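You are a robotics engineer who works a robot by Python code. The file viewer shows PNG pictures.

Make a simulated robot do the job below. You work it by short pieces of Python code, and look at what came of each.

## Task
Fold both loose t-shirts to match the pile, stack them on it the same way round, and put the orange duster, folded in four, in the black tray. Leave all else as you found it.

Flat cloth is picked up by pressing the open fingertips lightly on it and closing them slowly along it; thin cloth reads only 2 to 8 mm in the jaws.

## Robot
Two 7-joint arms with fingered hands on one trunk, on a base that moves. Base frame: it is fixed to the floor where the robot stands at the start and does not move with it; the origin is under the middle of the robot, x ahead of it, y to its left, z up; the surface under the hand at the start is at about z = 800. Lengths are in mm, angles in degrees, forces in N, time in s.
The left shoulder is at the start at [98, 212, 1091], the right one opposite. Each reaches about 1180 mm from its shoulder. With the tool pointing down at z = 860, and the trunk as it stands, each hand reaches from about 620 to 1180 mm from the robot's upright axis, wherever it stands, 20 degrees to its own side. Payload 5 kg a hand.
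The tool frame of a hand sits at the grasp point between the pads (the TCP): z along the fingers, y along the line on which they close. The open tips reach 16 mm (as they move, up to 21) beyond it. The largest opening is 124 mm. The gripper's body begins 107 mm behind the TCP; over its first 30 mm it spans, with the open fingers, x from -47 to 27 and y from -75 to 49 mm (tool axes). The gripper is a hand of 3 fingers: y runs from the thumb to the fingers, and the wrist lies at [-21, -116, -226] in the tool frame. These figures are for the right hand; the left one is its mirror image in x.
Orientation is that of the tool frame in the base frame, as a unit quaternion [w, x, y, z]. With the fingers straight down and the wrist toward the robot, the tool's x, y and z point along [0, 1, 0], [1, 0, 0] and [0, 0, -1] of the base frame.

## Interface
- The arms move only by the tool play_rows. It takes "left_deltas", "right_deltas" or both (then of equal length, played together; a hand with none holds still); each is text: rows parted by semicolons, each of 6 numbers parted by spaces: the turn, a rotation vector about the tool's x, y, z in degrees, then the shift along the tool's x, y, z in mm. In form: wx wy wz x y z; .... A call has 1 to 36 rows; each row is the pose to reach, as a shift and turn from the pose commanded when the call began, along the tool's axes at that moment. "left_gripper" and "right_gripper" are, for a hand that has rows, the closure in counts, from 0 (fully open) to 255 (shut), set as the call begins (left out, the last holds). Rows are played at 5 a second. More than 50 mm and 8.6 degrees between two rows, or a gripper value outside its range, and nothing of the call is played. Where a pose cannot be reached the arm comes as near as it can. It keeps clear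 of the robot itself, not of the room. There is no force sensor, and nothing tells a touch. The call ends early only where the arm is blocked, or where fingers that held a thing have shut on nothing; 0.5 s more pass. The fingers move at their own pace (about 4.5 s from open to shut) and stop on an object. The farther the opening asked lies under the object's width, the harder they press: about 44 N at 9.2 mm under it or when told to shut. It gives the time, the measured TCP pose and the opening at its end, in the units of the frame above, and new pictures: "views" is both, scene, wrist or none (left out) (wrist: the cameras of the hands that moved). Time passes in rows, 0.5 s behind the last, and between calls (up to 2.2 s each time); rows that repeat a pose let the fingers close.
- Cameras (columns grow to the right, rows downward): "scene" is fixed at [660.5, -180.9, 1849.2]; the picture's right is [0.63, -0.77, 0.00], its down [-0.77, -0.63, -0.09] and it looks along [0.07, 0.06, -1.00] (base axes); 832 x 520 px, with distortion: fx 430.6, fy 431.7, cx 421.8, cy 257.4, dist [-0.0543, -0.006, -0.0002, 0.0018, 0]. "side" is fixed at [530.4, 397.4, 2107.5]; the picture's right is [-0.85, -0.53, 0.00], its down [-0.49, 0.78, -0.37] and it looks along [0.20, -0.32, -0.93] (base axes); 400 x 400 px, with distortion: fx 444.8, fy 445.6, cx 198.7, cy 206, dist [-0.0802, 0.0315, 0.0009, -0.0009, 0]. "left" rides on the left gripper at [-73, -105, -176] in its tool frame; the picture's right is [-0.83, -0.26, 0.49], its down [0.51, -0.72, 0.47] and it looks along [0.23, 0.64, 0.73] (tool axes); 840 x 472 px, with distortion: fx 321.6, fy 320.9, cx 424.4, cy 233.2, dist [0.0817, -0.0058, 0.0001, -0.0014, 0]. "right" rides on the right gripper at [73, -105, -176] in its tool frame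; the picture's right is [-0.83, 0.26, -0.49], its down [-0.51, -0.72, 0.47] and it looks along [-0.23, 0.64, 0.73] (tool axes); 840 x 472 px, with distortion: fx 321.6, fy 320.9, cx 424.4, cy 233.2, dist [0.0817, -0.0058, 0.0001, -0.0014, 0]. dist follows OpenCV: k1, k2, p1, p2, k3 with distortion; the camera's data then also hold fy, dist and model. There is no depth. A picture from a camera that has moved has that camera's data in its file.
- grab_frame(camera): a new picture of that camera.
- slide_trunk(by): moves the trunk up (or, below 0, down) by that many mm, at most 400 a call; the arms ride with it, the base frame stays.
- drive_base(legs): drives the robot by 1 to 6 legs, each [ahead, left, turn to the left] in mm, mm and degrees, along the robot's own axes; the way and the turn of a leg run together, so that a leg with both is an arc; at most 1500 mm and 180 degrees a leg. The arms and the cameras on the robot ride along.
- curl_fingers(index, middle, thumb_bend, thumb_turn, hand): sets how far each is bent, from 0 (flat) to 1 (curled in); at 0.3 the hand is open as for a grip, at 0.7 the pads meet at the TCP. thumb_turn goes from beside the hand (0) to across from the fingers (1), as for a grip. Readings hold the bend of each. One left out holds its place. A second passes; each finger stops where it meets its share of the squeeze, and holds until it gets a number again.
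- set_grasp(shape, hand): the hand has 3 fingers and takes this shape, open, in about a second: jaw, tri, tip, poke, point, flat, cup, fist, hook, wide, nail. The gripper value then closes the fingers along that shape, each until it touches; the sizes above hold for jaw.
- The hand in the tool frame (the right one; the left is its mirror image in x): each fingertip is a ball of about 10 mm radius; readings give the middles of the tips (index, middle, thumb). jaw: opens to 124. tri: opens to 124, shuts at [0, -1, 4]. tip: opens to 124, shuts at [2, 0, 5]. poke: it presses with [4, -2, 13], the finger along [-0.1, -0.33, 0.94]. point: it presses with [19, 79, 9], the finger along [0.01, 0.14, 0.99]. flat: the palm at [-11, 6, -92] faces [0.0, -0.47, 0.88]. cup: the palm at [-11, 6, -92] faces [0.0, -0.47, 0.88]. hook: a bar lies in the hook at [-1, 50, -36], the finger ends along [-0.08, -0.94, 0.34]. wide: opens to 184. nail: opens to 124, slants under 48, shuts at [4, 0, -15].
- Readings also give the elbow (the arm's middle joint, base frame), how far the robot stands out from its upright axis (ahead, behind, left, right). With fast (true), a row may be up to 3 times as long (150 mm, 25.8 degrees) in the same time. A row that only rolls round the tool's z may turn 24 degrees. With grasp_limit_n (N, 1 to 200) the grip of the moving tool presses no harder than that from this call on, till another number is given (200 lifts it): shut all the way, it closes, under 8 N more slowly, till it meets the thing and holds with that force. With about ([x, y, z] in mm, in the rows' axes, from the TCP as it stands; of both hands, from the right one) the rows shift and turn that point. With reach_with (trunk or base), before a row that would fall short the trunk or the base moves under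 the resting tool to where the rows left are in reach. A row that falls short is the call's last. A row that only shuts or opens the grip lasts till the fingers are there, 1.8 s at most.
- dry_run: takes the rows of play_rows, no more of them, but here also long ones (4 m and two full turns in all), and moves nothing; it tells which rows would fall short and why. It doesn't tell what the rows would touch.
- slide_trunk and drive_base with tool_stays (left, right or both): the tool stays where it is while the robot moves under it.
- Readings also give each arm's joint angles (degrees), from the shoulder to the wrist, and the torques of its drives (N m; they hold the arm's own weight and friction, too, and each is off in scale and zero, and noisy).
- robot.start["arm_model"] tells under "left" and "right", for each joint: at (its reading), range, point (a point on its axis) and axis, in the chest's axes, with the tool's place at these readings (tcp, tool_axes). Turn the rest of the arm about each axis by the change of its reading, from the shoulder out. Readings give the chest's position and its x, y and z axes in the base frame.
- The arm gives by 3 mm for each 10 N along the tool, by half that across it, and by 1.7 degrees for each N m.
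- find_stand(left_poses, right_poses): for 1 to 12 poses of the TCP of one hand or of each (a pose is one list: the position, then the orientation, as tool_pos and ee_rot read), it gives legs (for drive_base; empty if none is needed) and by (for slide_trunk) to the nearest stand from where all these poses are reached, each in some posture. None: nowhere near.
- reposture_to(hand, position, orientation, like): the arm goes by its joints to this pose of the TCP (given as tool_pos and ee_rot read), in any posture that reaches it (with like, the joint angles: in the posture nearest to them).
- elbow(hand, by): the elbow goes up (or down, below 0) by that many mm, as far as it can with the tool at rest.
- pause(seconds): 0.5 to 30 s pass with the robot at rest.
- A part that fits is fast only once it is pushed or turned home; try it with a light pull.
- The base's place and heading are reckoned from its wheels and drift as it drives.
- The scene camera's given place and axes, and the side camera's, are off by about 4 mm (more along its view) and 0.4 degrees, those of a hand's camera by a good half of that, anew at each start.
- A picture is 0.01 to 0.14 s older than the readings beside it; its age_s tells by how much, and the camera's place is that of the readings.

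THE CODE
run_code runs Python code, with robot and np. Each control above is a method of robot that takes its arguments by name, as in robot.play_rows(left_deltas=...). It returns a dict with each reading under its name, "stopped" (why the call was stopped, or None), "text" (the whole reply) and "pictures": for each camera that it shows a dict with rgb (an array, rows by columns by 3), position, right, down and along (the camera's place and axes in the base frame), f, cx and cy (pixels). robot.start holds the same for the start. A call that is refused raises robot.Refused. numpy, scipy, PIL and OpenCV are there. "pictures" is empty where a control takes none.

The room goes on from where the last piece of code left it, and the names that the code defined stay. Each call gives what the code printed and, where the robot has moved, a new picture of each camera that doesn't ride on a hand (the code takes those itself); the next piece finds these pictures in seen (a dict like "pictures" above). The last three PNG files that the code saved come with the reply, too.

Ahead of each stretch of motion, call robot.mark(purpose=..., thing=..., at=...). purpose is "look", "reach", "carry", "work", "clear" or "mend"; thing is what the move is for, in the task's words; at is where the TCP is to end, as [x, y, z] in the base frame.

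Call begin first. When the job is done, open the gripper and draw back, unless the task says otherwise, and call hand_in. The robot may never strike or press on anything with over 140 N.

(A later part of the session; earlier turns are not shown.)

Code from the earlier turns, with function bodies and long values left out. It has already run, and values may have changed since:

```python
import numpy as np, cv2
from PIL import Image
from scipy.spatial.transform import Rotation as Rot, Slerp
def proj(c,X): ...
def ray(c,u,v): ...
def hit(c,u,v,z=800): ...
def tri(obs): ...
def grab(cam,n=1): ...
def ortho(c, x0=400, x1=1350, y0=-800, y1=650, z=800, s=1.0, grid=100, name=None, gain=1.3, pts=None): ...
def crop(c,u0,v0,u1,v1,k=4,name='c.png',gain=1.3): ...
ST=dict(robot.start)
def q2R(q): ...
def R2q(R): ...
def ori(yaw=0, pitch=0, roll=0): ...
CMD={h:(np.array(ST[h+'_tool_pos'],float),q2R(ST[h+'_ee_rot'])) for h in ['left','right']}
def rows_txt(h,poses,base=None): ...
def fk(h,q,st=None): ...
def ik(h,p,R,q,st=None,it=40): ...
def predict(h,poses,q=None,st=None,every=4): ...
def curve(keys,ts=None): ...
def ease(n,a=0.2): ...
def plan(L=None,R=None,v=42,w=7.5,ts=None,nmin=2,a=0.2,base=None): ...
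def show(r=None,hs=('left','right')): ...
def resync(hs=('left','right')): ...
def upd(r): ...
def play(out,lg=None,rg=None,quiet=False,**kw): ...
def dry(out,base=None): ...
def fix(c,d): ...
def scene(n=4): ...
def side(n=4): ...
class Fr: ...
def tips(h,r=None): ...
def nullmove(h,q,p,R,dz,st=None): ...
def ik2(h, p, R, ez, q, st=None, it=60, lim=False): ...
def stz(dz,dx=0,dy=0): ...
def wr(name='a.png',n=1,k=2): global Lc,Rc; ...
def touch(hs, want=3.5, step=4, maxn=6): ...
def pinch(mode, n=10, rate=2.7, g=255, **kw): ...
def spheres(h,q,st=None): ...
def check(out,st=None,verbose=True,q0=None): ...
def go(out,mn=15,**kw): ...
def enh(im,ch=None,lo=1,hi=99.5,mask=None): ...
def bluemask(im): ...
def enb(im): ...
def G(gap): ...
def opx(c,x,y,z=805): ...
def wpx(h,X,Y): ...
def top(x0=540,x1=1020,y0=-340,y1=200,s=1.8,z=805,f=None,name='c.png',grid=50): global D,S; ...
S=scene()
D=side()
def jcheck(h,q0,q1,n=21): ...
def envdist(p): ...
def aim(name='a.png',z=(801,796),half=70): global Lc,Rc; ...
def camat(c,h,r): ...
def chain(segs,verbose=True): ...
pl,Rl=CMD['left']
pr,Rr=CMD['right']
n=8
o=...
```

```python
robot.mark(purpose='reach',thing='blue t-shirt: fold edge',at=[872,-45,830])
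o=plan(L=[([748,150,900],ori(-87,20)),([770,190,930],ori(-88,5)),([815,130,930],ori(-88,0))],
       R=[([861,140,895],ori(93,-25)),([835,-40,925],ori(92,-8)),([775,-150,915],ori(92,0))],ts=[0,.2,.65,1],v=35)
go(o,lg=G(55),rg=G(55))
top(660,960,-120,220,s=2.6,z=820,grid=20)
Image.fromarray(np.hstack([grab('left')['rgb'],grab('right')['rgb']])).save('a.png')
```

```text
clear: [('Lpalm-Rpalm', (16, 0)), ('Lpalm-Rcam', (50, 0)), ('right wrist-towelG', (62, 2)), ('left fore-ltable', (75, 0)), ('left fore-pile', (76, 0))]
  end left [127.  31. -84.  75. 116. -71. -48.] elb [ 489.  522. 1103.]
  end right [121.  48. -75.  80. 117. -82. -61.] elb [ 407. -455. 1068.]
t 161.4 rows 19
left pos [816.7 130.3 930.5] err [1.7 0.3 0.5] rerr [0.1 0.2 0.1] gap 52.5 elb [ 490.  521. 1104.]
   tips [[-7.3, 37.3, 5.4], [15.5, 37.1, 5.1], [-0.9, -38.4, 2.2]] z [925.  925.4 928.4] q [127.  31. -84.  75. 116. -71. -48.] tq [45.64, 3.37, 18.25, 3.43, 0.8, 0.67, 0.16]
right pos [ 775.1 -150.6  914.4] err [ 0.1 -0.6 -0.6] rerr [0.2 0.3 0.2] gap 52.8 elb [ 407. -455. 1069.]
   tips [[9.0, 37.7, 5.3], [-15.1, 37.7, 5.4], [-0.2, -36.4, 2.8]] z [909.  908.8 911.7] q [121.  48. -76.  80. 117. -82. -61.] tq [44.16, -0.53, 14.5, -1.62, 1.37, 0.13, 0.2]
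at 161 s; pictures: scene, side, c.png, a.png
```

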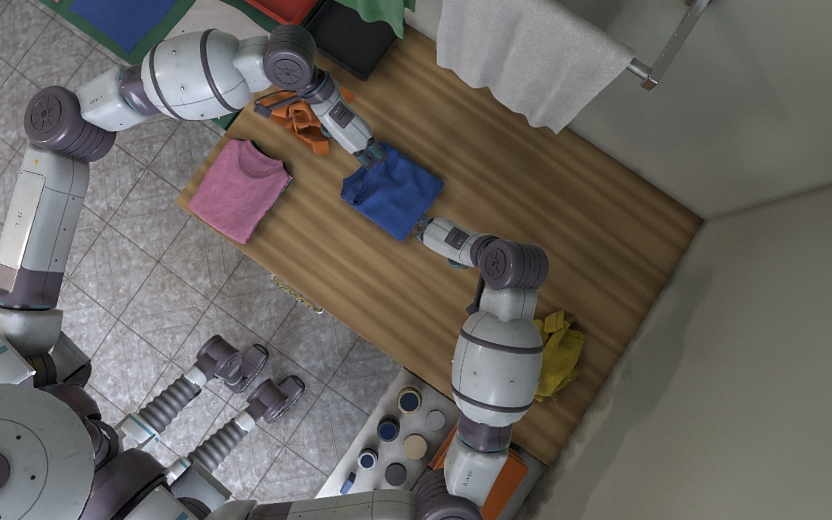

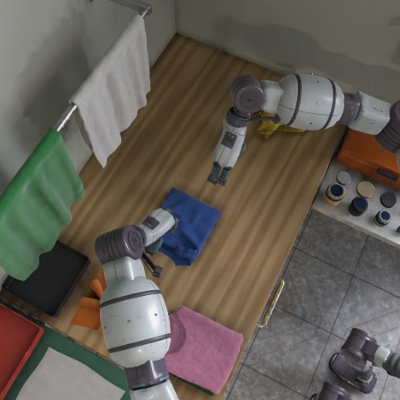

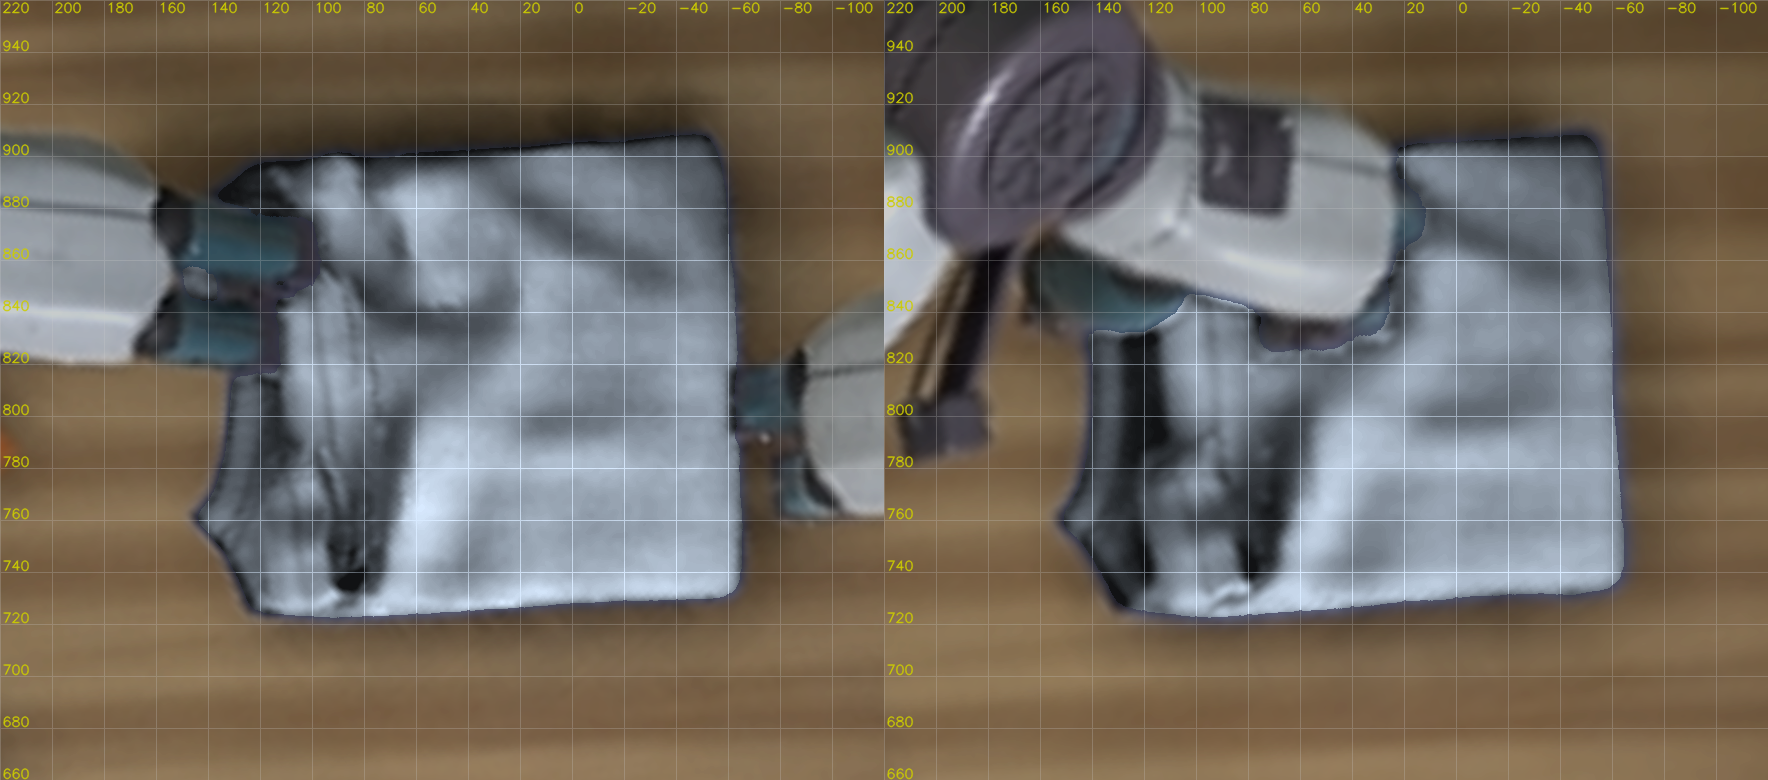

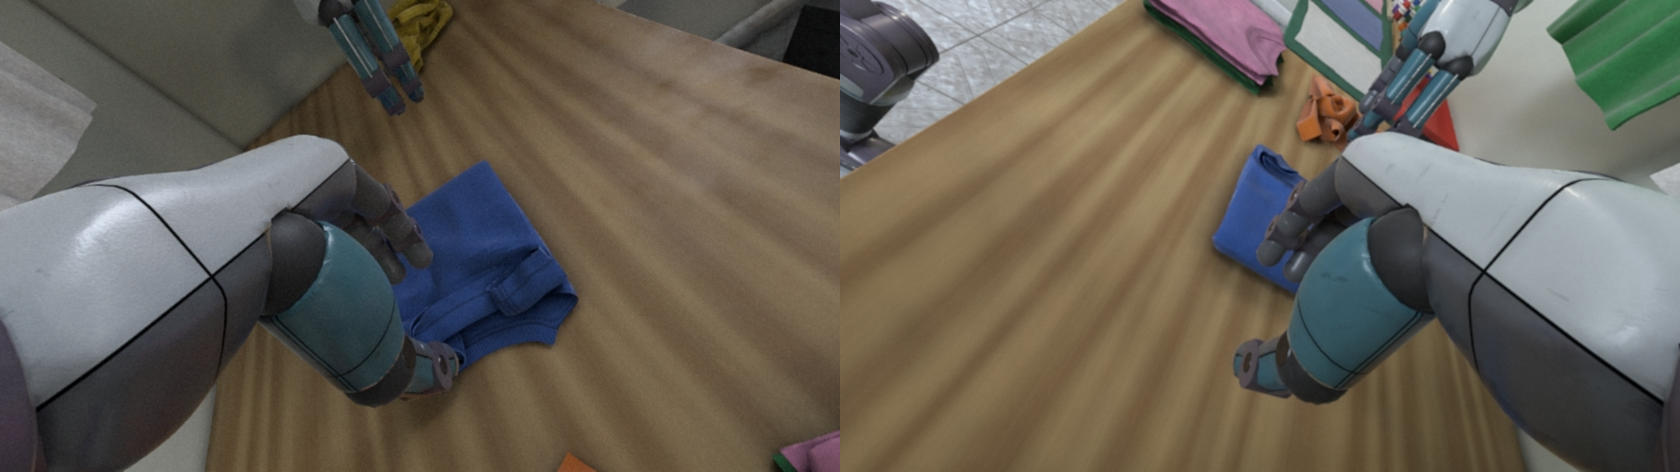

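```python
PF=Fr([476,312],5.5)   # pile frame: u from fold edge toward collar, v to the left
def pair(c,ang,z,pl,pr,half=57,dl=0,dr=0,zl=3,zr=-3):
    # c: centre xy; ang: direction from right hand to left hand
    d=np.array([np.cos(np.radians(ang)),np.sin(np.radians(ang))])
    return (np.r_[np.array(c)+half*d,z+zl],ori(ang-90+dl,pl)),(np.r_[np.array(c)-half*d,z+zr],ori(ang+90+dr,pr))
def seg(keys,**kw): return dict(L=[k[0] for k in keys],R=[k[1] for k in keys],**kw)
s0=seg([pair([820,-51],3,875,-12,12)]); s0['L']=[([862,20,915],ori(-88,-6))]+s0['L']; s0['R']=[([765,-100,905],ori(92,6))]+s0['R']; s0['ts']=[0,.6,1]
s1=seg([pair([820,-51],3,819,-12,12)])
s2=seg([pair([819,-25],3,880,-6,6),pair([815,60],3,990,0,0),pair([800,130],10,1075,0,0)])
s3=seg([pair([750,250],50,1095,0,0,dl=-5,dr=-5),pair(PF(215,0,0)[:2],95.5,1090,0,0,dl=-12,dr=-12)])
s4=seg([pair(PF(190,0,0)[:2],95.5,1040,0,0,dl=-12,dr=-12),pair(PF(90,0,0)[:2],95.5,950,5,-5,dl=-12,dr=-12),pair(PF(18,0,0)[:2],95.5,880,10,-15,dl=-12,dr=-12)])
outs=chain([s0,s1,s2,s3,s4])
```

```text
clear: [('Lpalm-Rpalm', (19, 5)), ('right elbow-toolbox', (51, 5)), ('left wrist-towelW', (65, 5)), ('Lcam-Rpalm', (65, 5)), ('left wrist-towelG', (71, 2))]
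  end left [128.   2. -91.  44. 110. -74. -48.] elb [ 542.  287. 1110.]
  end right [113.  46. -73.  83. 123. -71. -62.] elb [ 415. -440. 1022.]
clear: [('Lpalm-Rpalm', (18, 0)), ('right elbow-toolbox', (27, 1)), ('right elbow-shelf', (51, 1)), ('left wrist-towelW', (65, 0)), ('Lcam-Rpalm', (65, 1))]
  end left [125.   2. -92.  44. 109. -71. -49.] elb [ 542.  287. 1081.]
  end right [110.  45. -74.  82. 122. -68. -66.] elb [ 411. -438.  999.]
clear: [('Lpalm-Rpalm', (18, 0)), ('right elbow-toolbox', (37, 0)), ('left wrist-towelG', (54, 4)), ('right elbow-shelf', (61, 0)), ('Lcam-Rpalm', (64, 9))]
  end left [137.  27. -82.  63. 118. -78. -42.] elb [ 497.  485. 1180.]
  end right [133.  26. -75.  78. 119. -83. -45.] elb [ 503. -300. 1154.]
clear: [('right jlim6', (0, 9)), ('Lpalm-Rpalm', (18, 0)), ('Lcam-Rpalm', (65, 0)), ('left jlim1', (67, 11)), ('Lpalm-Rwrist', (83, 0))]
  end left [153.  65. -94. 113.  84. -77.  42.] elb [ 270.  723. 1194.]
  end right [ 146.   -7.  -99.   44.  146. -115. -114.] elb [ 507.  -30. 1247.]
clear: [('left ik', (-851, 8)), ('left jlim4', (0, 6)), ('right jlim6', (4, 0)), ('Lpalm-Rpalm', (24, 5)), ('Lcam-Rpalm', (50, 8))]
  end left [ 142.   91. -107.  144.   48.  -65.   64.] elb [  89.  782. 1087.]
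  end right [127.  10. -87. 103. 114. -89. -80.] elb [ 540. -170. 1103.]
at 161 s; pictures: none, as the robot has not moved
```

```python
def stb(dx=0,dy=0,dth=0,dz=0,st=None):
    st=st or ST; s=dict(st); b=np.array(list(st['robot x, y, heading'][:2])+[0]); Q=Rot.from_euler('z',dth,degrees=True)
    s['chest position']=Q.apply(np.array(st['chest position'])-b)+b+[dx,dy,dz]; s['chest axes']=Q.apply(np.array(st['chest axes'])); return s
def chain2(segs,verbose=True,base=None,q0=None):
    base=dict(base or CMD); q0=q0 or {h:ST[h+'_joint angles'] for h in base}; outs=[]; st=ST; ms=[]
    for sg in segs:
        if isinstance(sg,tuple):
            st0=st
            for t in np.linspace(0.2,1,5):
                st=stb(*(np.array(sg)*t),st=st0); m=check({h:[base[h]] for h in base},st=st,q0=q0,verbose=verbose and t==1); q0=dict(check.q)
            ms.append(m); outs.append(sg); continue
        o=plan(base=base,**sg); ms.append(check(o,st=st,q0=q0,verbose=verbose)); q0=dict(check.q); outs.append(o)
        for h in o: base[h]=o[h][-1]
    chain2.ms=ms; chain2.q=q0; chain2.base=base
    return outs
chain2([s0,s1,s2],verbose=False); qb=chain2.q; bb=chain2.base
for mv in [(-60,0,20,0),(-80,40,20,0),(-100,30,12,0),(-50,0,28,0)]:
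  for dl,dr in [(-10,-25)]:
    print('=====',mv,dl,dr)
    s3a=seg([pair([770,200],35,1088,0,0,dl=dl/2,dr=dr/2)])
    s3b=seg([pair(PF(215,0,0)[:2],95.5,1090,0,0,dl=dl,dr=dr)])
    s4=seg([pair(PF(190,0,0)[:2],95.5,1040,0,0,dl=dl,dr=dr),pair(PF(90,0,0)[:2],95.5,950,5,-5,dl=dl,dr=dr),pair(PF(18,0,0)[:2],95.5,880,10,-15,dl=dl,dr=dr)])
    chain2([s3a,mv,s3b,s4],base=bb,q0=qb)
Image.fromarray(cv2.resize(grab('right',3)['rgb'],None,fx=2,fy=2,interpolation=cv2.INTER_CUBIC)).save('a.png')
```

```text
===== (-60, 0, 20, 0) -10 -25
clear: [('Lpalm-Rpalm', (17, 0)), ('Lcam-Rpalm', (66, 0)), ('Lpalm-Rwrist', (86, 0)), ('Lwrist-Rpalm', (102, 0)), ('left palm-towelG', (106, 0))]
  end left [141.  41. -86.  80. 111. -71. -20.] elb [ 432.  592. 1191.]
  end right [133.  20. -74.  73. 122. -88. -53.] elb [ 519. -251. 1160.]
clear: [('Lpalm-Rpalm', (23, 0)), ('Lcam-Rpalm', (74, 0)), ('right jlim6', (97, 0)), ('Lpalm-Rwrist', (98, 0)), ('left jlim2', (102, 0))]
  end left [139.   2. -83.  43. 116. -75. -38.] elb [ 368.  468. 1202.]
  end right [133.  44. -73.  77. 121. -91. -52.] elb [ 516. -240. 1144.]
clear: [('right jlim6', (7, 8)), ('Lpalm-Rpalm', (10, 3)), ('left jlim1', (68, 8)), ('Lcam-Rpalm', (72, 2)), ('Lpalm-Rwrist', (93, 2))]
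  end left [ 153.   32. -101.   92.   91.  -63.   38.] elb [ 204.  665. 1277.]
  end right [ 136.   23.  -79.   57.  129. -113.  -91.] elb [ 540.  -67. 1179.]
clear: [('right jlim6', (10, 0)), ('Lpalm-Rpalm', (16, 8)), ('left jlim4', (37, 8)), ('left jlim1', (69, 0)), ('Lcam-Rpalm', (73, 8))]
  end left [ 144.   52. -111.  135.   47.  -57.   76.] elb [  95.  763. 1180.]
  end right [117.  36. -74. 109. 107. -94. -66.] elb [ 535. -174. 1033.]
===== (-80, 40, 20, 0) -10 -25
clear: [('Lpalm-Rpalm', (17, 0)), ('Lcam-Rpalm', (66, 0)), ('Lpalm-Rwrist', (86, 0)), ('Lwrist-Rpalm', (102, 0)), ('left palm-towelG', (106, 0))]
  end left [141.  41. -86.  80. 111. -71. -20.] elb [ 432.  592. 1191.]
  end right [133.  20. -74.  73. 122. -88. -53.] elb [ 519. -251. 1160.]
clear: [('Lpalm-Rpalm', (23, 0)), ('left jlim2', (73, 0)), ('Lcam-Rpalm', (74, 0)), ('right jlim6', (86, 0)), ('Lpalm-Rwrist', (98, 0))]
  end left [139.  -5. -82.  33. 116. -76. -41.] elb [ 362.  450. 1204.]
  end right [133.  46. -73.  74. 121. -93. -56.] elb [ 491. -214. 1142.]
clear: [('right jlim6', (2, 8)), ('Lpalm-Rpalm', (10, 3)), ('left jlim1', (66, 8)), ('Lcam-Rpalm', (72, 2)), ('left jlim2', (87, 0))]
  end left [ 154.   27. -102.   89.   91.  -62.   40.] elb [ 210.  676. 1288.]
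  end right [ 138.   26.  -83.   56.  131. -115.  -95.] elb [ 519.  -50. 1187.]
clear: [('right jlim6', (3, 0)), ('Lpalm-Rpalm', (16, 8)), ('left jlim4', (45, 8)), ('left jlim1', (67, 0)), ('Lcam-Rpalm', (73, 8))]
  end left [ 146.   44. -113.  133.   46.  -58.   81.] elb [ 125.  775. 1202.]
  end right [111.  39. -66. 110. 105. -99. -68.] elb [ 503. -163. 1001.]
===== (-100, 30, 12, 0) -10 -25
clear: [('Lpalm-Rpalm', (17, 0)), ('Lcam-Rpalm', (66, 0)), ('Lpalm-Rwrist', (86, 0)), ('Lwrist-Rpalm', (102, 0)), ('left palm-towelG', (106, 0))]
  end left [141.  41. -86.  80. 111. -71. -20.] elb [ 432.  592. 1191.]
  end right [133.  20. -74.  73. 122. -88. -53.] elb [ 519. -251. 1160.]
clear: [('Lpalm-Rpalm', (23, 0)), ('Lcam-Rpalm', (74, 0)), ('right jlim6', (82, 0)), ('Lpalm-Rwrist', (98, 0)), ('Lwrist-Rpalm', (109, 0))]
  end left [139.   7. -83.  40. 115. -76. -38.] elb [ 368.  467. 1201.]
  end right [134.  31. -74.  62. 121. -95. -61.] elb [ 463. -191. 1157.]
clear: [('right jlim6', (0, 7)), ('Lpalm-Rpalm', (10, 3)), ('left jlim1', (68, 8)), ('Lcam-Rpalm', (72, 2)), ('Lcam-Rfore', (89, 8))]
  end left [ 153.   37. -101.   91.   88.  -65.   40.] elb [ 216.  680. 1267.]
  end right [ 144.    7. -103.   36.  144. -115. -110.] elb [ 457.    4. 1234.]
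clear: [('right jlim6', (5, 0)), ('Lpalm-Rpalm', (16, 8)), ('left jlim4', (39, 8)), ('left jlim1', (70, 0)), ('Lcam-Rpalm', (73, 8))]
  end left [ 144.   56. -112.  134.   46.  -60.   77.] elb [ 115.  778. 1171.]
  end right [130.  29. -92. 101. 115. -85. -78.] elb [ 470. -175. 1123.]
===== (-50, 0, 28, 0) -10 -25
clear: [('Lpalm-Rpalm', (17, 0)), ('Lcam-Rpalm', (66, 0)), ('Lpalm-Rwrist', (86, 0)), ('Lwrist-Rpalm', (102, 0)), ('left palm-towelG', (106, 0))]
  end left [141.  41. -86.  80. 111. -71. -20.] elb [ 432.  592. 1191.]
  end right [133.  20. -74.  73. 122. -88. -53.] elb [ 519. -251. 1160.]
clear: [('Lpalm-Rpalm', (23, 0)), ('left jlim2', (49, 0)), ('Lcam-Rpalm', (74, 0)), ('right jlim6', (98, 0)), ('Lpalm-Rwrist', (98, 0))]
  end left [140. -11. -81.  32. 117. -78. -44.] elb [ 356.  425. 1204.]
  end right [132.  56. -72.  84. 121. -91. -49.] elb [ 534. -249. 1133.]
clear: [('Lpalm-Rpalm', (10, 3)), ('right jlim6', (12, 8)), ('left jlim2', (64, 0)), ('left jlim1', (68, 8)), ('Lcam-Rpalm', (72, 2))]
  end left [ 153.   22. -100.   88.   94.  -60.   36.] elb [ 192.  648. 1292.]
  end right [ 135.   36.  -77.   67.  129. -112.  -86.] elb [ 573.  -84. 1162.]
clear: [('right jlim6', (16, 0)), ('Lpalm-Rpalm', (16, 8)), ('left jlim4', (49, 8)), ('left jlim1', (69, 0)), ('Lcam-Rpalm', (73, 8))]
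  end left [ 145.   41. -112.  132.   47.  -53.   77.] elb [  89.  751. 1205.]
  end right [117.  47. -75. 116. 108. -91. -63.] elb [ 561. -177. 1046.]
at 161 s; pictures: a.png
```

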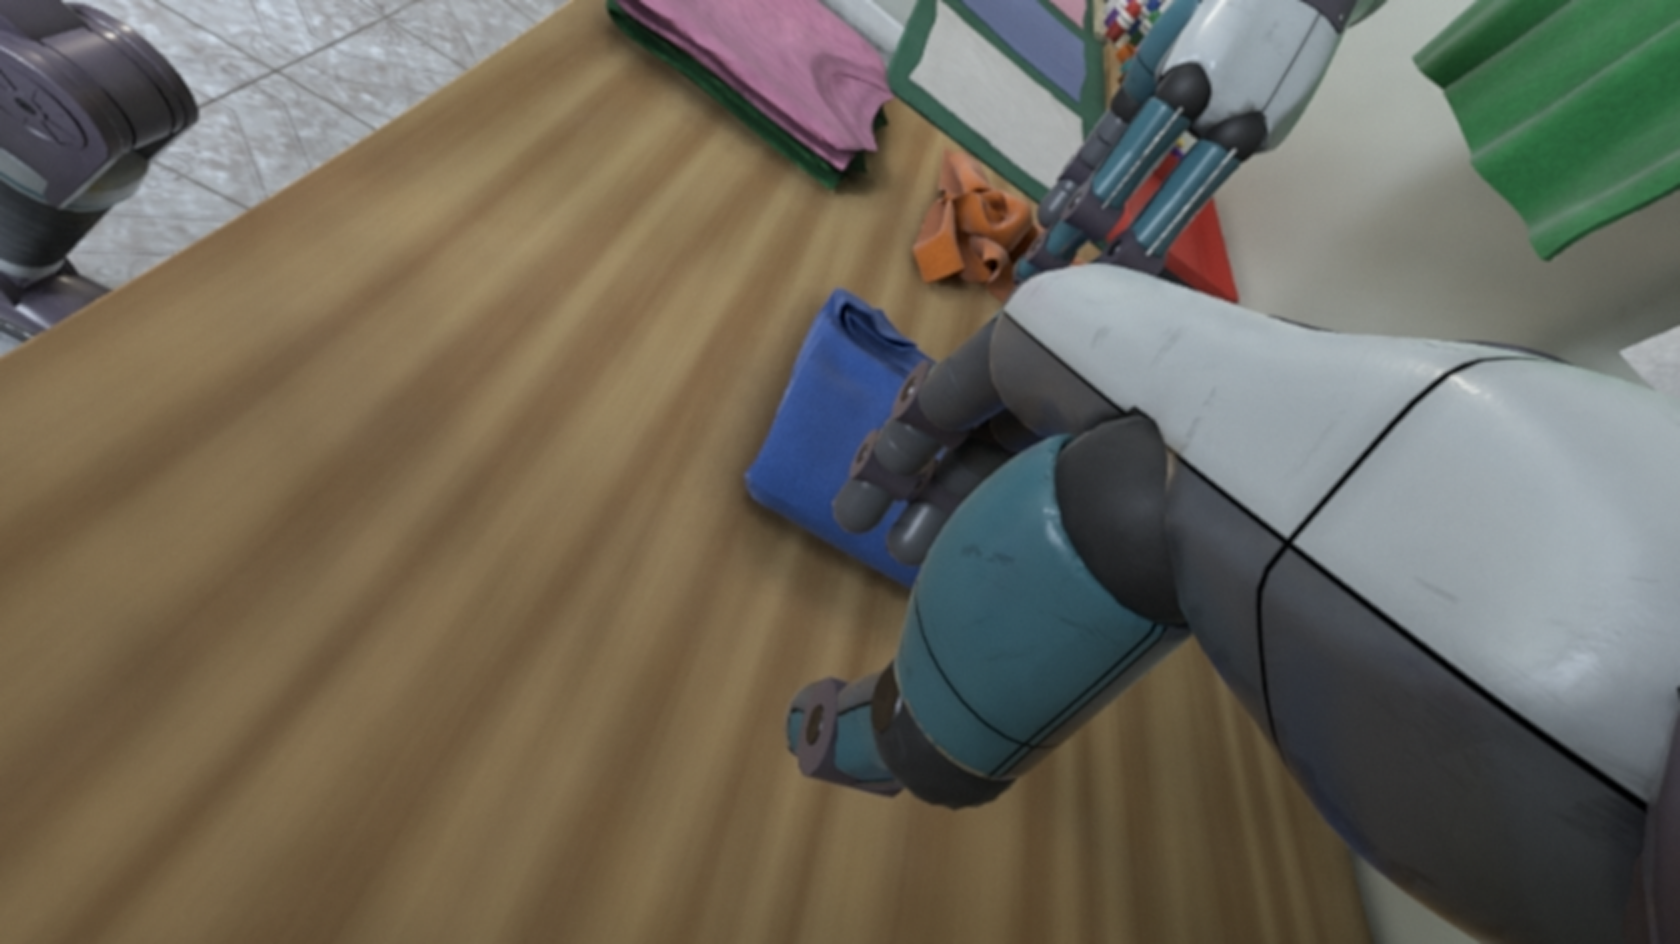

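```python
_stb=stb
def stb(dx=0,dy=0,dth=0,dz=0,st=None):
    s=_stb(dx-0.15*dz,dy,dth,dz,st); ax=np.array(s['chest axes']); s['chest axes']=Rot.from_rotvec(ax[1]*np.radians(-0.049*dz)).apply(ax); return s
for mv in [(0,0,0,170),(-60,0,0,170),(-40,0,12,170)]:
  for dl,dr in [(-20,-25)]:
    print('=====',mv,dl,dr)
    s3a=seg([pair([770,200],35,1088,0,-8,dl=dl/2,dr=dr/2),pair(PF(215,0,0)[:2],95.5,1090,0,-12,dl=dl,dr=dr)])
    s4=seg([pair(PF(190,0,0)[:2],95.5,1040,0,-12,dl=dl,dr=dr),pair(PF(90,0,0)[:2],95.5,950,3,-12,dl=dl,dr=dr),pair(PF(18,0,0)[:2],95.5,880,5,-15,dl=dl,dr=dr)])
    chain2([mv,s3a,s4],base=bb,q0=qb)
for c,nm in ((S,'S'),(D,'D')):
    print(nm,[proj(c,p).round() for p in ([90,780,1150],[200,760,1150],[90,900,1150],[100,800,0],[300,900,0])])
```

```text
===== (0, 0, 0, 170) -20 -25
clear: [('Lpalm-Rpalm', (18, 0)), ('Lcam-Rpalm', (64, 0)), ('Lpalm-Rwrist', (82, 0)), ('left wrist-towelG', (86, 0)), ('left palm-towelG', (92, 0))]
  end left [119.  27. -87.  63. 116. -68. -48.] elb [ 481.  489. 1273.]
  end right [115.  27. -82.  79. 115. -73. -52.] elb [ 480. -308. 1249.]
clear: [('Lpalm-Rpalm', (8, 7)), ('Lcam-Rpalm', (57, 2)), ('right jlim6', (62, 12)), ('Lpalm-Rwrist', (74, 5)), ('left wrist-towelG', (93, 0))]
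  end left [ 132.   68. -100.  115.   75.  -60.   37.] elb [ 246.  733. 1308.]
  end right [120.   1. -85.  61. 115. -99. -97.] elb [ 517.  -91. 1287.]
clear: [('Lpalm-Rpalm', (15, 0)), ('left jlim4', (16, 8)), ('right jlim6', (67, 0)), ('Lcam-Rpalm', (75, 1)), ('Lpalm-Rwrist', (86, 0))]
  end left [ 111.   83. -112.  140.   27.  -49.   67.] elb [ 129.  773. 1239.]
  end right [107.  11. -95.  98. 100. -79. -76.] elb [ 506. -178. 1172.]
===== (-60, 0, 0, 170) -20 -25
clear: [('Lpalm-Rpalm', (18, 0)), ('Lcam-Rpalm', (64, 0)), ('Lpalm-Rwrist', (82, 0)), ('left wrist-towelG', (86, 0)), ('left palm-towelG', (92, 0))]
  end left [119.  18. -85.  44. 118. -73. -58.] elb [ 445.  417. 1273.]
  end right [115.  21. -81.  64. 116. -77. -59.] elb [ 438. -261. 1251.]
clear: [('Lpalm-Rpalm', (8, 7)), ('right jlim6', (46, 12)), ('Lcam-Rpalm', (57, 2)), ('Lpalm-Rwrist', (74, 5)), ('left wrist-towelG', (93, 0))]
  end left [ 132.   62. -101.  105.   77.  -57.   34.] elb [ 227.  710. 1318.]
  end right [ 121.   -6.  -86.   43.  114. -103. -108.] elb [ 450.  -35. 1294.]
clear: [('Lpalm-Rpalm', (15, 0)), ('left jlim4', (45, 8)), ('right jlim6', (52, 0)), ('Lcam-Rpalm', (75, 1)), ('Lpalm-Rwrist', (86, 0))]
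  end left [ 113.   78. -111.  133.   33.  -47.   65.] elb [ 114.  763. 1240.]
  end right [107.  10. -93.  89. 101. -81. -83.] elb [ 448. -167. 1172.]
===== (-40, 0, 12, 170) -20 -25
clear: [('Lpalm-Rpalm', (18, 0)), ('Lcam-Rpalm', (64, 0)), ('Lpalm-Rwrist', (82, 0)), ('left jlim2', (86, 0)), ('left wrist-towelG', (86, 0))]
  end left [119.  -2. -85.  30. 119. -76. -64.] elb [ 429.  370. 1277.]
  end right [114.  42. -81.  80. 115. -73. -53.] elb [ 474. -301. 1247.]
clear: [('Lpalm-Rpalm', (8, 7)), ('Lcam-Rpalm', (57, 2)), ('right jlim6', (60, 12)), ('Lpalm-Rwrist', (74, 5)), ('left wrist-towelG', (93, 0))]
  end left [ 134.   46. -105.  101.   80.  -52.   35.] elb [ 224.  704. 1353.]
  end right [ 120.   16.  -84.   65.  114. -100.  -96.] elb [ 520.  -92. 1282.]
clear: [('Lpalm-Rpalm', (15, 0)), ('left jlim4', (56, 8)), ('right jlim6', (65, 0)), ('Lcam-Rpalm', (75, 1)), ('Lpalm-Rwrist', (86, 0))]
  end left [ 116.   61. -112.  130.   33.  -48.   66.] elb [ 121.  768. 1240.]
  end right [106.  26. -92. 101. 100. -79. -76.] elb [ 504. -178. 1171.]
S [array([-130.,  204.]), array([-101.,  165.]), array([-145.,  171.]), array([169., 253.]), array([182., 204.])]
D [array([301., 756.]), array([247., 689.]), array([266., 870.]), array([234., 532.]), array([179., 525.])]
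at 161 s; pictures: none, as the robot has not moved
```

```python
robot.mark(purpose='reach',thing='blue t-shirt: fold edge',at=[877,-48,822])
r=robot.elbow(hand='right',by=60); upd(r); print(r['stopped'],r['right_elbow']); resync(['right'])
s0=seg([pair([820,-51],3,868,-12,12)]); s0['L']=[([862,20,915],ori(-88,-6))]+s0['L']; s0['R']=[([765,-100,900],ori(92,6))]+s0['R']; s0['ts']=[0,.6,1]
go(plan(v=32,**s0),lg=G(38),rg=G(38))
aim(z=(818,812))
wr('b.png')
```

```text
None [403.2, -458.0, 1127.0]
clear: [('Lpalm-Rpalm', (18, 7)), ('left wrist-towelW', (65, 7)), ('Lcam-Rpalm', (65, 7)), ('left wrist-towelG', (71, 3)), ('Lpalm-Rwrist', (83, 7))]
  end left [128.   2. -91.  44. 110. -74. -48.] elb [ 542.  287. 1107.]
  end right [124.  47. -91.  83. 134. -64. -68.] elb [ 416. -445. 1080.]
t 164.5 rows 8
left pos [877.4 -47.7 871.5] err [0.5 0.3 0.5] rerr [ 0.1  0.3 -0. ] gap 35.0 elb [ 542.  288. 1108.]
   tips [[-7.4, 27.6, 4.7], [15.5, 27.8, 5.7], [0.3, -29.6, 3.9]] z [861.1 860.2 873.9] q [128.   3. -91.  45. 110. -73. -48.] tq [50.13, 3.73, 13.18, 1.97, 0.5, 0.41, 0.15]
right pos [763.4 -53.5 865.1] err [0.3 0.5 0.1] rerr [ 0.1  0.1 -0.2] gap 36.0 elb [ 417. -445. 1080.]
   tips [[8.2, 28.1, 5.3], [-15.2, 27.7, 5.1], [0.2, -30.0, 3.7]] z [865.7 865.8 855.3] q [125.  47. -91.  83. 134. -64. -69.] tq [43.1, -1.31, 15.43, -1.78, 1.42, 0.21, 0.13]
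at 165 s; pictures: scene, side, a.png, b.png
```

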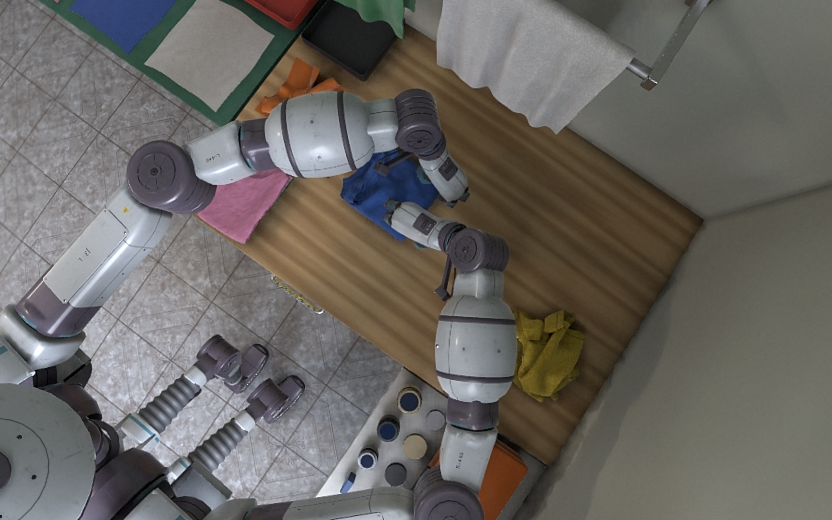

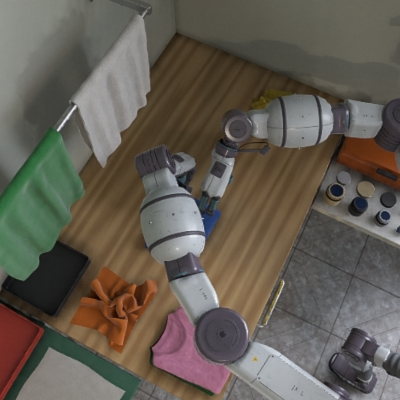

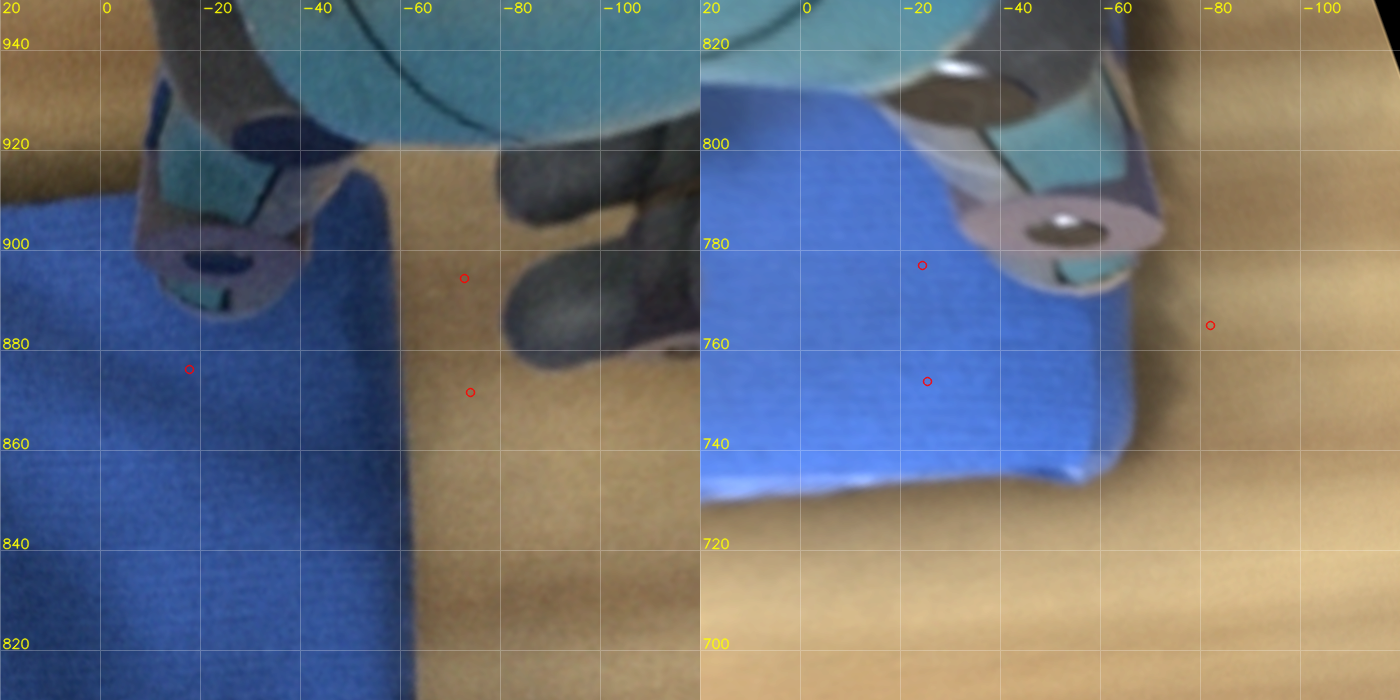

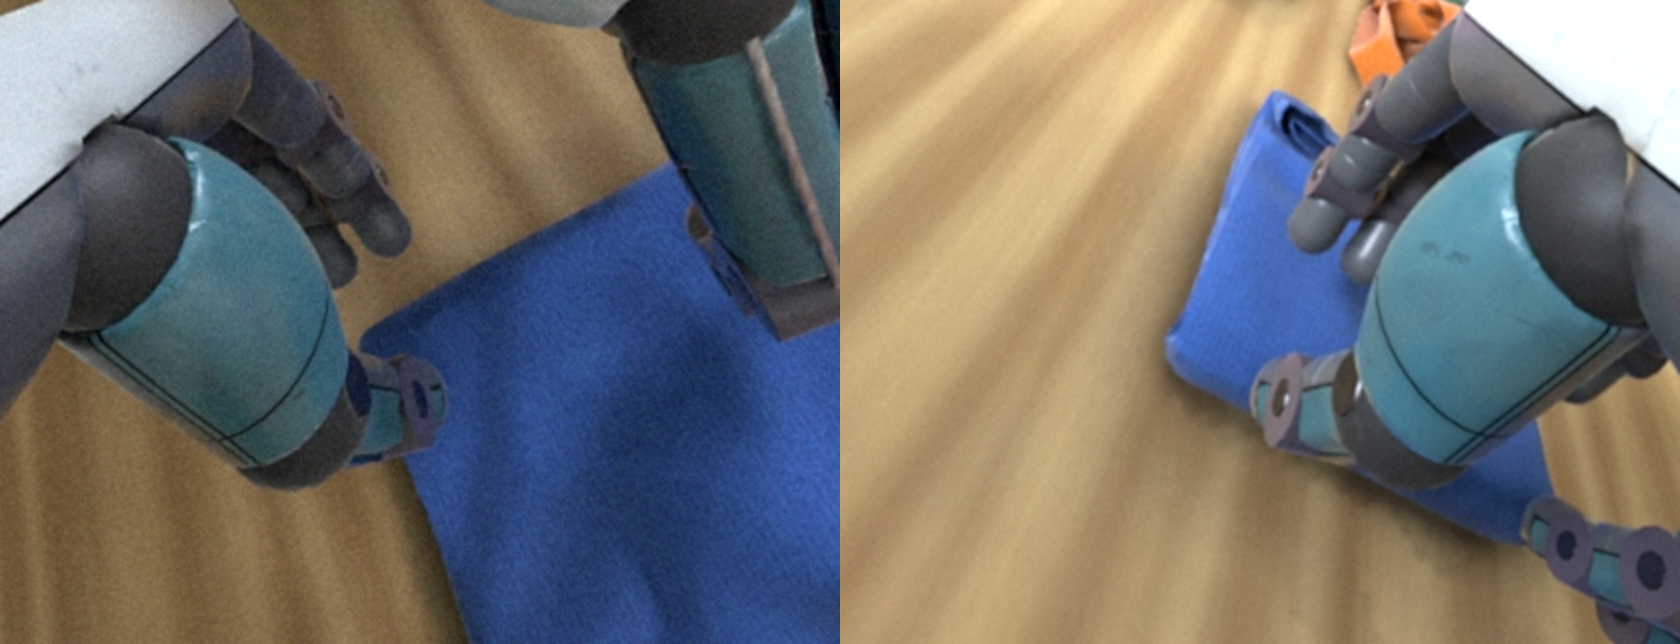

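```python
a,b=pair([820,-54],3,819,-12,12)
go(plan(L=[a],R=[b],v=11))
r=pinch({'left':-1,'right':1},n=8)
robot.mark(purpose='carry',thing='blue t-shirt to the pile',at=list(PF(18,0,880)))
go(plan(v=14,**seg([pair([819,-25],3,865,-6,6)])))
wr()
```

```text
clear: [('Lpalm-Rpalm', (18, 0)), ('left wrist-towelW', (65, 0)), ('Lcam-Rpalm', (65, 5)), ('right palm-table', (78, 5)), ('Lpalm-Rwrist', (83, 5))]
  end left [125.   2. -92.  44. 110. -71. -49.] elb [ 542.  284. 1082.]
  end right [121.  47. -92.  82. 134. -62. -72.] elb [ 416. -444. 1059.]
t 166.2 rows 6
left pos [877.  -50.9 823.5] err [0.1 0.1 1.5] rerr [ 0.   0.4 -0. ] gap 35.0 elb [ 542.  286. 1080.]
   tips [[-7.4, 27.6, 4.7], [15.5, 27.8, 5.7], [0.3, -29.6, 3.9]] z [813.1 812.2 825.9] q [125.   2. -91.  44. 108. -71. -48.] tq [48.88, 3.17, 12.95, 2.82, 0.54, 0.32, 0.1]
right pos [763.2 -56.  816.5] err [0.1 1.  0.5] rerr [ 0.1 -0.1 -0.2] gap 36.0 elb [ 417. -444. 1058.]
   tips [[8.2, 28.1, 5.3], [-15.2, 27.7, 5.1], [0.2, -30.0, 3.7]] z [817.1 817.3 806.7] q [121.  46. -92.  82. 133. -62. -72.] tq [42.41, -0.51, 13.73, -1.76, 1.31, 0.17, 0.14]
t 168.5 rows 8
left pos [876.3 -34.6 824.6] err [0.2 0.4 2.6] rerr [ 0.   0.4 -0.2] gap 0.0 elb [ 542.  302. 1084.]
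   tips [[-8.8, 5.4, 5.7], [16.4, 6.2, 4.0], [-1.3, -15.9, 3.8]] z [817.8 819.5 824.2] q [125.   4. -92.  46. 109. -70. -48.] tq [49.05, 3.62, 13.16, 2.13, 0.37, 0.52, 0.1]
right pos [762.1 -39.4 818. ] err [-0.1  1.1  2. ] rerr [-0.1 -0.2 -0.2] gap 0.0 elb [ 422. -437. 1058.]
   tips [[9.5, 6.3, 4.3], [-16.1, 7.0, 4.4], [-1.0, -18.7, 4.1]] z [815.1 815.2 810.1] q [121.  46. -92.  83. 133. -61. -70.] tq [40.8, 0.72, 13.27, -2.49, 0.85, -0.21, 0.09]
clear: [('Lpalm-Rpalm', (18, 0)), ('Lcam-Rpalm', (64, 0)), ('left wrist-towelW', (66, 0)), ('left wrist-towelG', (82, 4)), ('Lpalm-Rwrist', (82, 0))]
  end left [126.   9. -88.  51. 112. -70. -49.] elb [ 540.  339. 1094.]
  end right [127.  44. -94.  84. 129. -63. -63.] elb [ 433. -425. 1097.]
t 170.4 rows 5
left pos [876.6 -22.  869.2] err [0.7 0.  1.2] rerr [0.1 0.3 0.2] gap 0.0 elb [ 541.  340. 1092.]
   tips [[-8.5, 5.2, 6.2], [13.2, 5.0, 5.4], [-1.3, -15.9, 3.8]] z [862.4 863.4 867.1] q [126.   9. -88.  51. 111. -70. -49.] tq [50.54, 3.56, 15.42, 3.09, 0.57, 0.43, 0.22]
right pos [762.5 -27.6 861.8] err [ 0.4  0.4 -0.2] rerr [ 0.   0.1 -0.1] gap 0.0 elb [ 433. -426. 1096.]
   tips [[7.6, 5.5, 5.3], [-17.2, 4.5, 5.2], [-1.6, -15.0, 3.5]] z [857.1 857.1 856.8] q [127.  44. -94.  84. 128. -63. -62.] tq [44.57, -1.94, 15.79, -2.8, 1.46, 0.17, 0.11]
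at 172 s; pictures: scene, side, a.png
```

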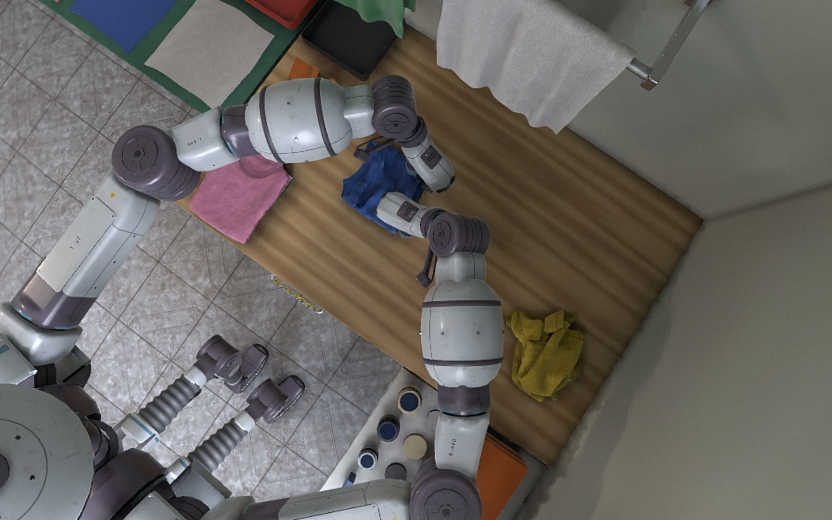

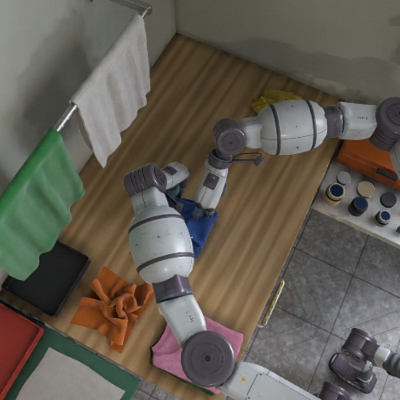

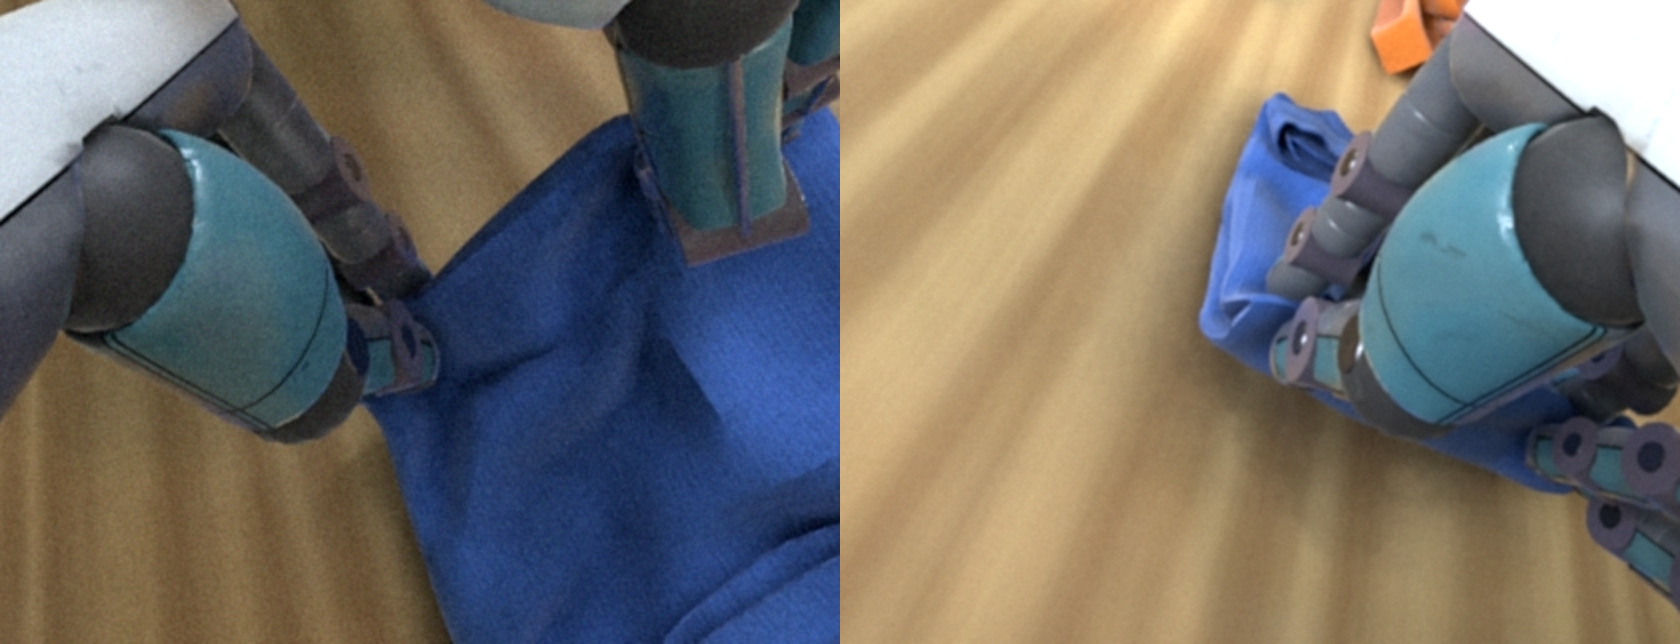

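```python
go(plan(v=25,**seg([pair([808,55],3,930,0,0)])),quiet=True)
r=robot.slide_trunk(by=160); upd(r); print(r['text']); resync()
Image.fromarray(np.hstack([grab('left')['rgb'],grab('right')['rgb']])).save('a.png')
S=scene();D=side()
Image.fromarray(np.hstack([crop(S,280,40,520,280,4,'b.png',1.7),crop(D,80,130,320,370,4,'b.png',1.7)])).save('b.png')
```

```text
clear: [('Lpalm-Rpalm', (18, 0)), ('left wrist-towelG', (61, 3)), ('Lcam-Rpalm', (64, 4)), ('left wrist-towelW', (69, 0)), ('Lpalm-Rwrist', (82, 4))]
  end left [127.  20. -83.  61. 115. -72. -49.] elb [ 524.  433. 1106.]
  end right [135.  36. -96.  86. 125. -64. -50.] elb [ 465. -376. 1150.]
clock: 179.2
left_tool_pos: [866.8, 58.3, 1091.8]
left_ee_rot: [-0.001, 1.0, 0.024, -0.001]
left_finger_gap: 0.0
left_shape: jaw
left_bend: [0.69, 0.71, 0.69, 1.0]
left_fingertips: [[-8.5, 5.2, 6.2], [15.0, 5.0, 4.1], [-1.3, -15.9, 3.8]]
left_joint angles: [103.7, 8.6, -43.4, 51.8, 80.1, -92.0, -51.4]
left_joint torques: [50.58, 3.19, 10.91, 11.91, 0.71, 0.52, 0.0]
left_elbow: [506.0, 350.0, 1163.0]
right_tool_pos: [752.3, 51.4, 1085.4]
right_ee_rot: [0.0, -0.026, 1.0, 0.0]
right_finger_gap: 0.0
right_shape: jaw
right_bend: [0.7, 0.71, 0.68, 1.0]
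right_fingertips: [[8.1, 3.5, 4.9], [-17.2, 4.5, 5.2], [-1.6, -15.0, 3.5]]
right_joint angles: [98.8, 26.9, -51.1, 80.7, 94.5, -90.1, -43.7]
right_joint torques: [48.65, -0.39, 12.29, 3.81, 1.37, 0.25, 0.12]
right_elbow: [460.1, -312.9, 1131.0]
trunk travel left (down, up): [-439.0, 124.0]
robot x, y, heading: [-35.5, 90.1, -0.3]
stands out: [980.0, 260.0, 360.0, 500.0]
chest position: [18.7, 90.7, 1254.1]
chest axes: [[0.8929, 0.0, -0.4503], [0.0, 1.0, 0.0001], [0.4503, -0.0001, 0.8929]]
at 181 s; pictures: scene, side, a.png, b.png
```

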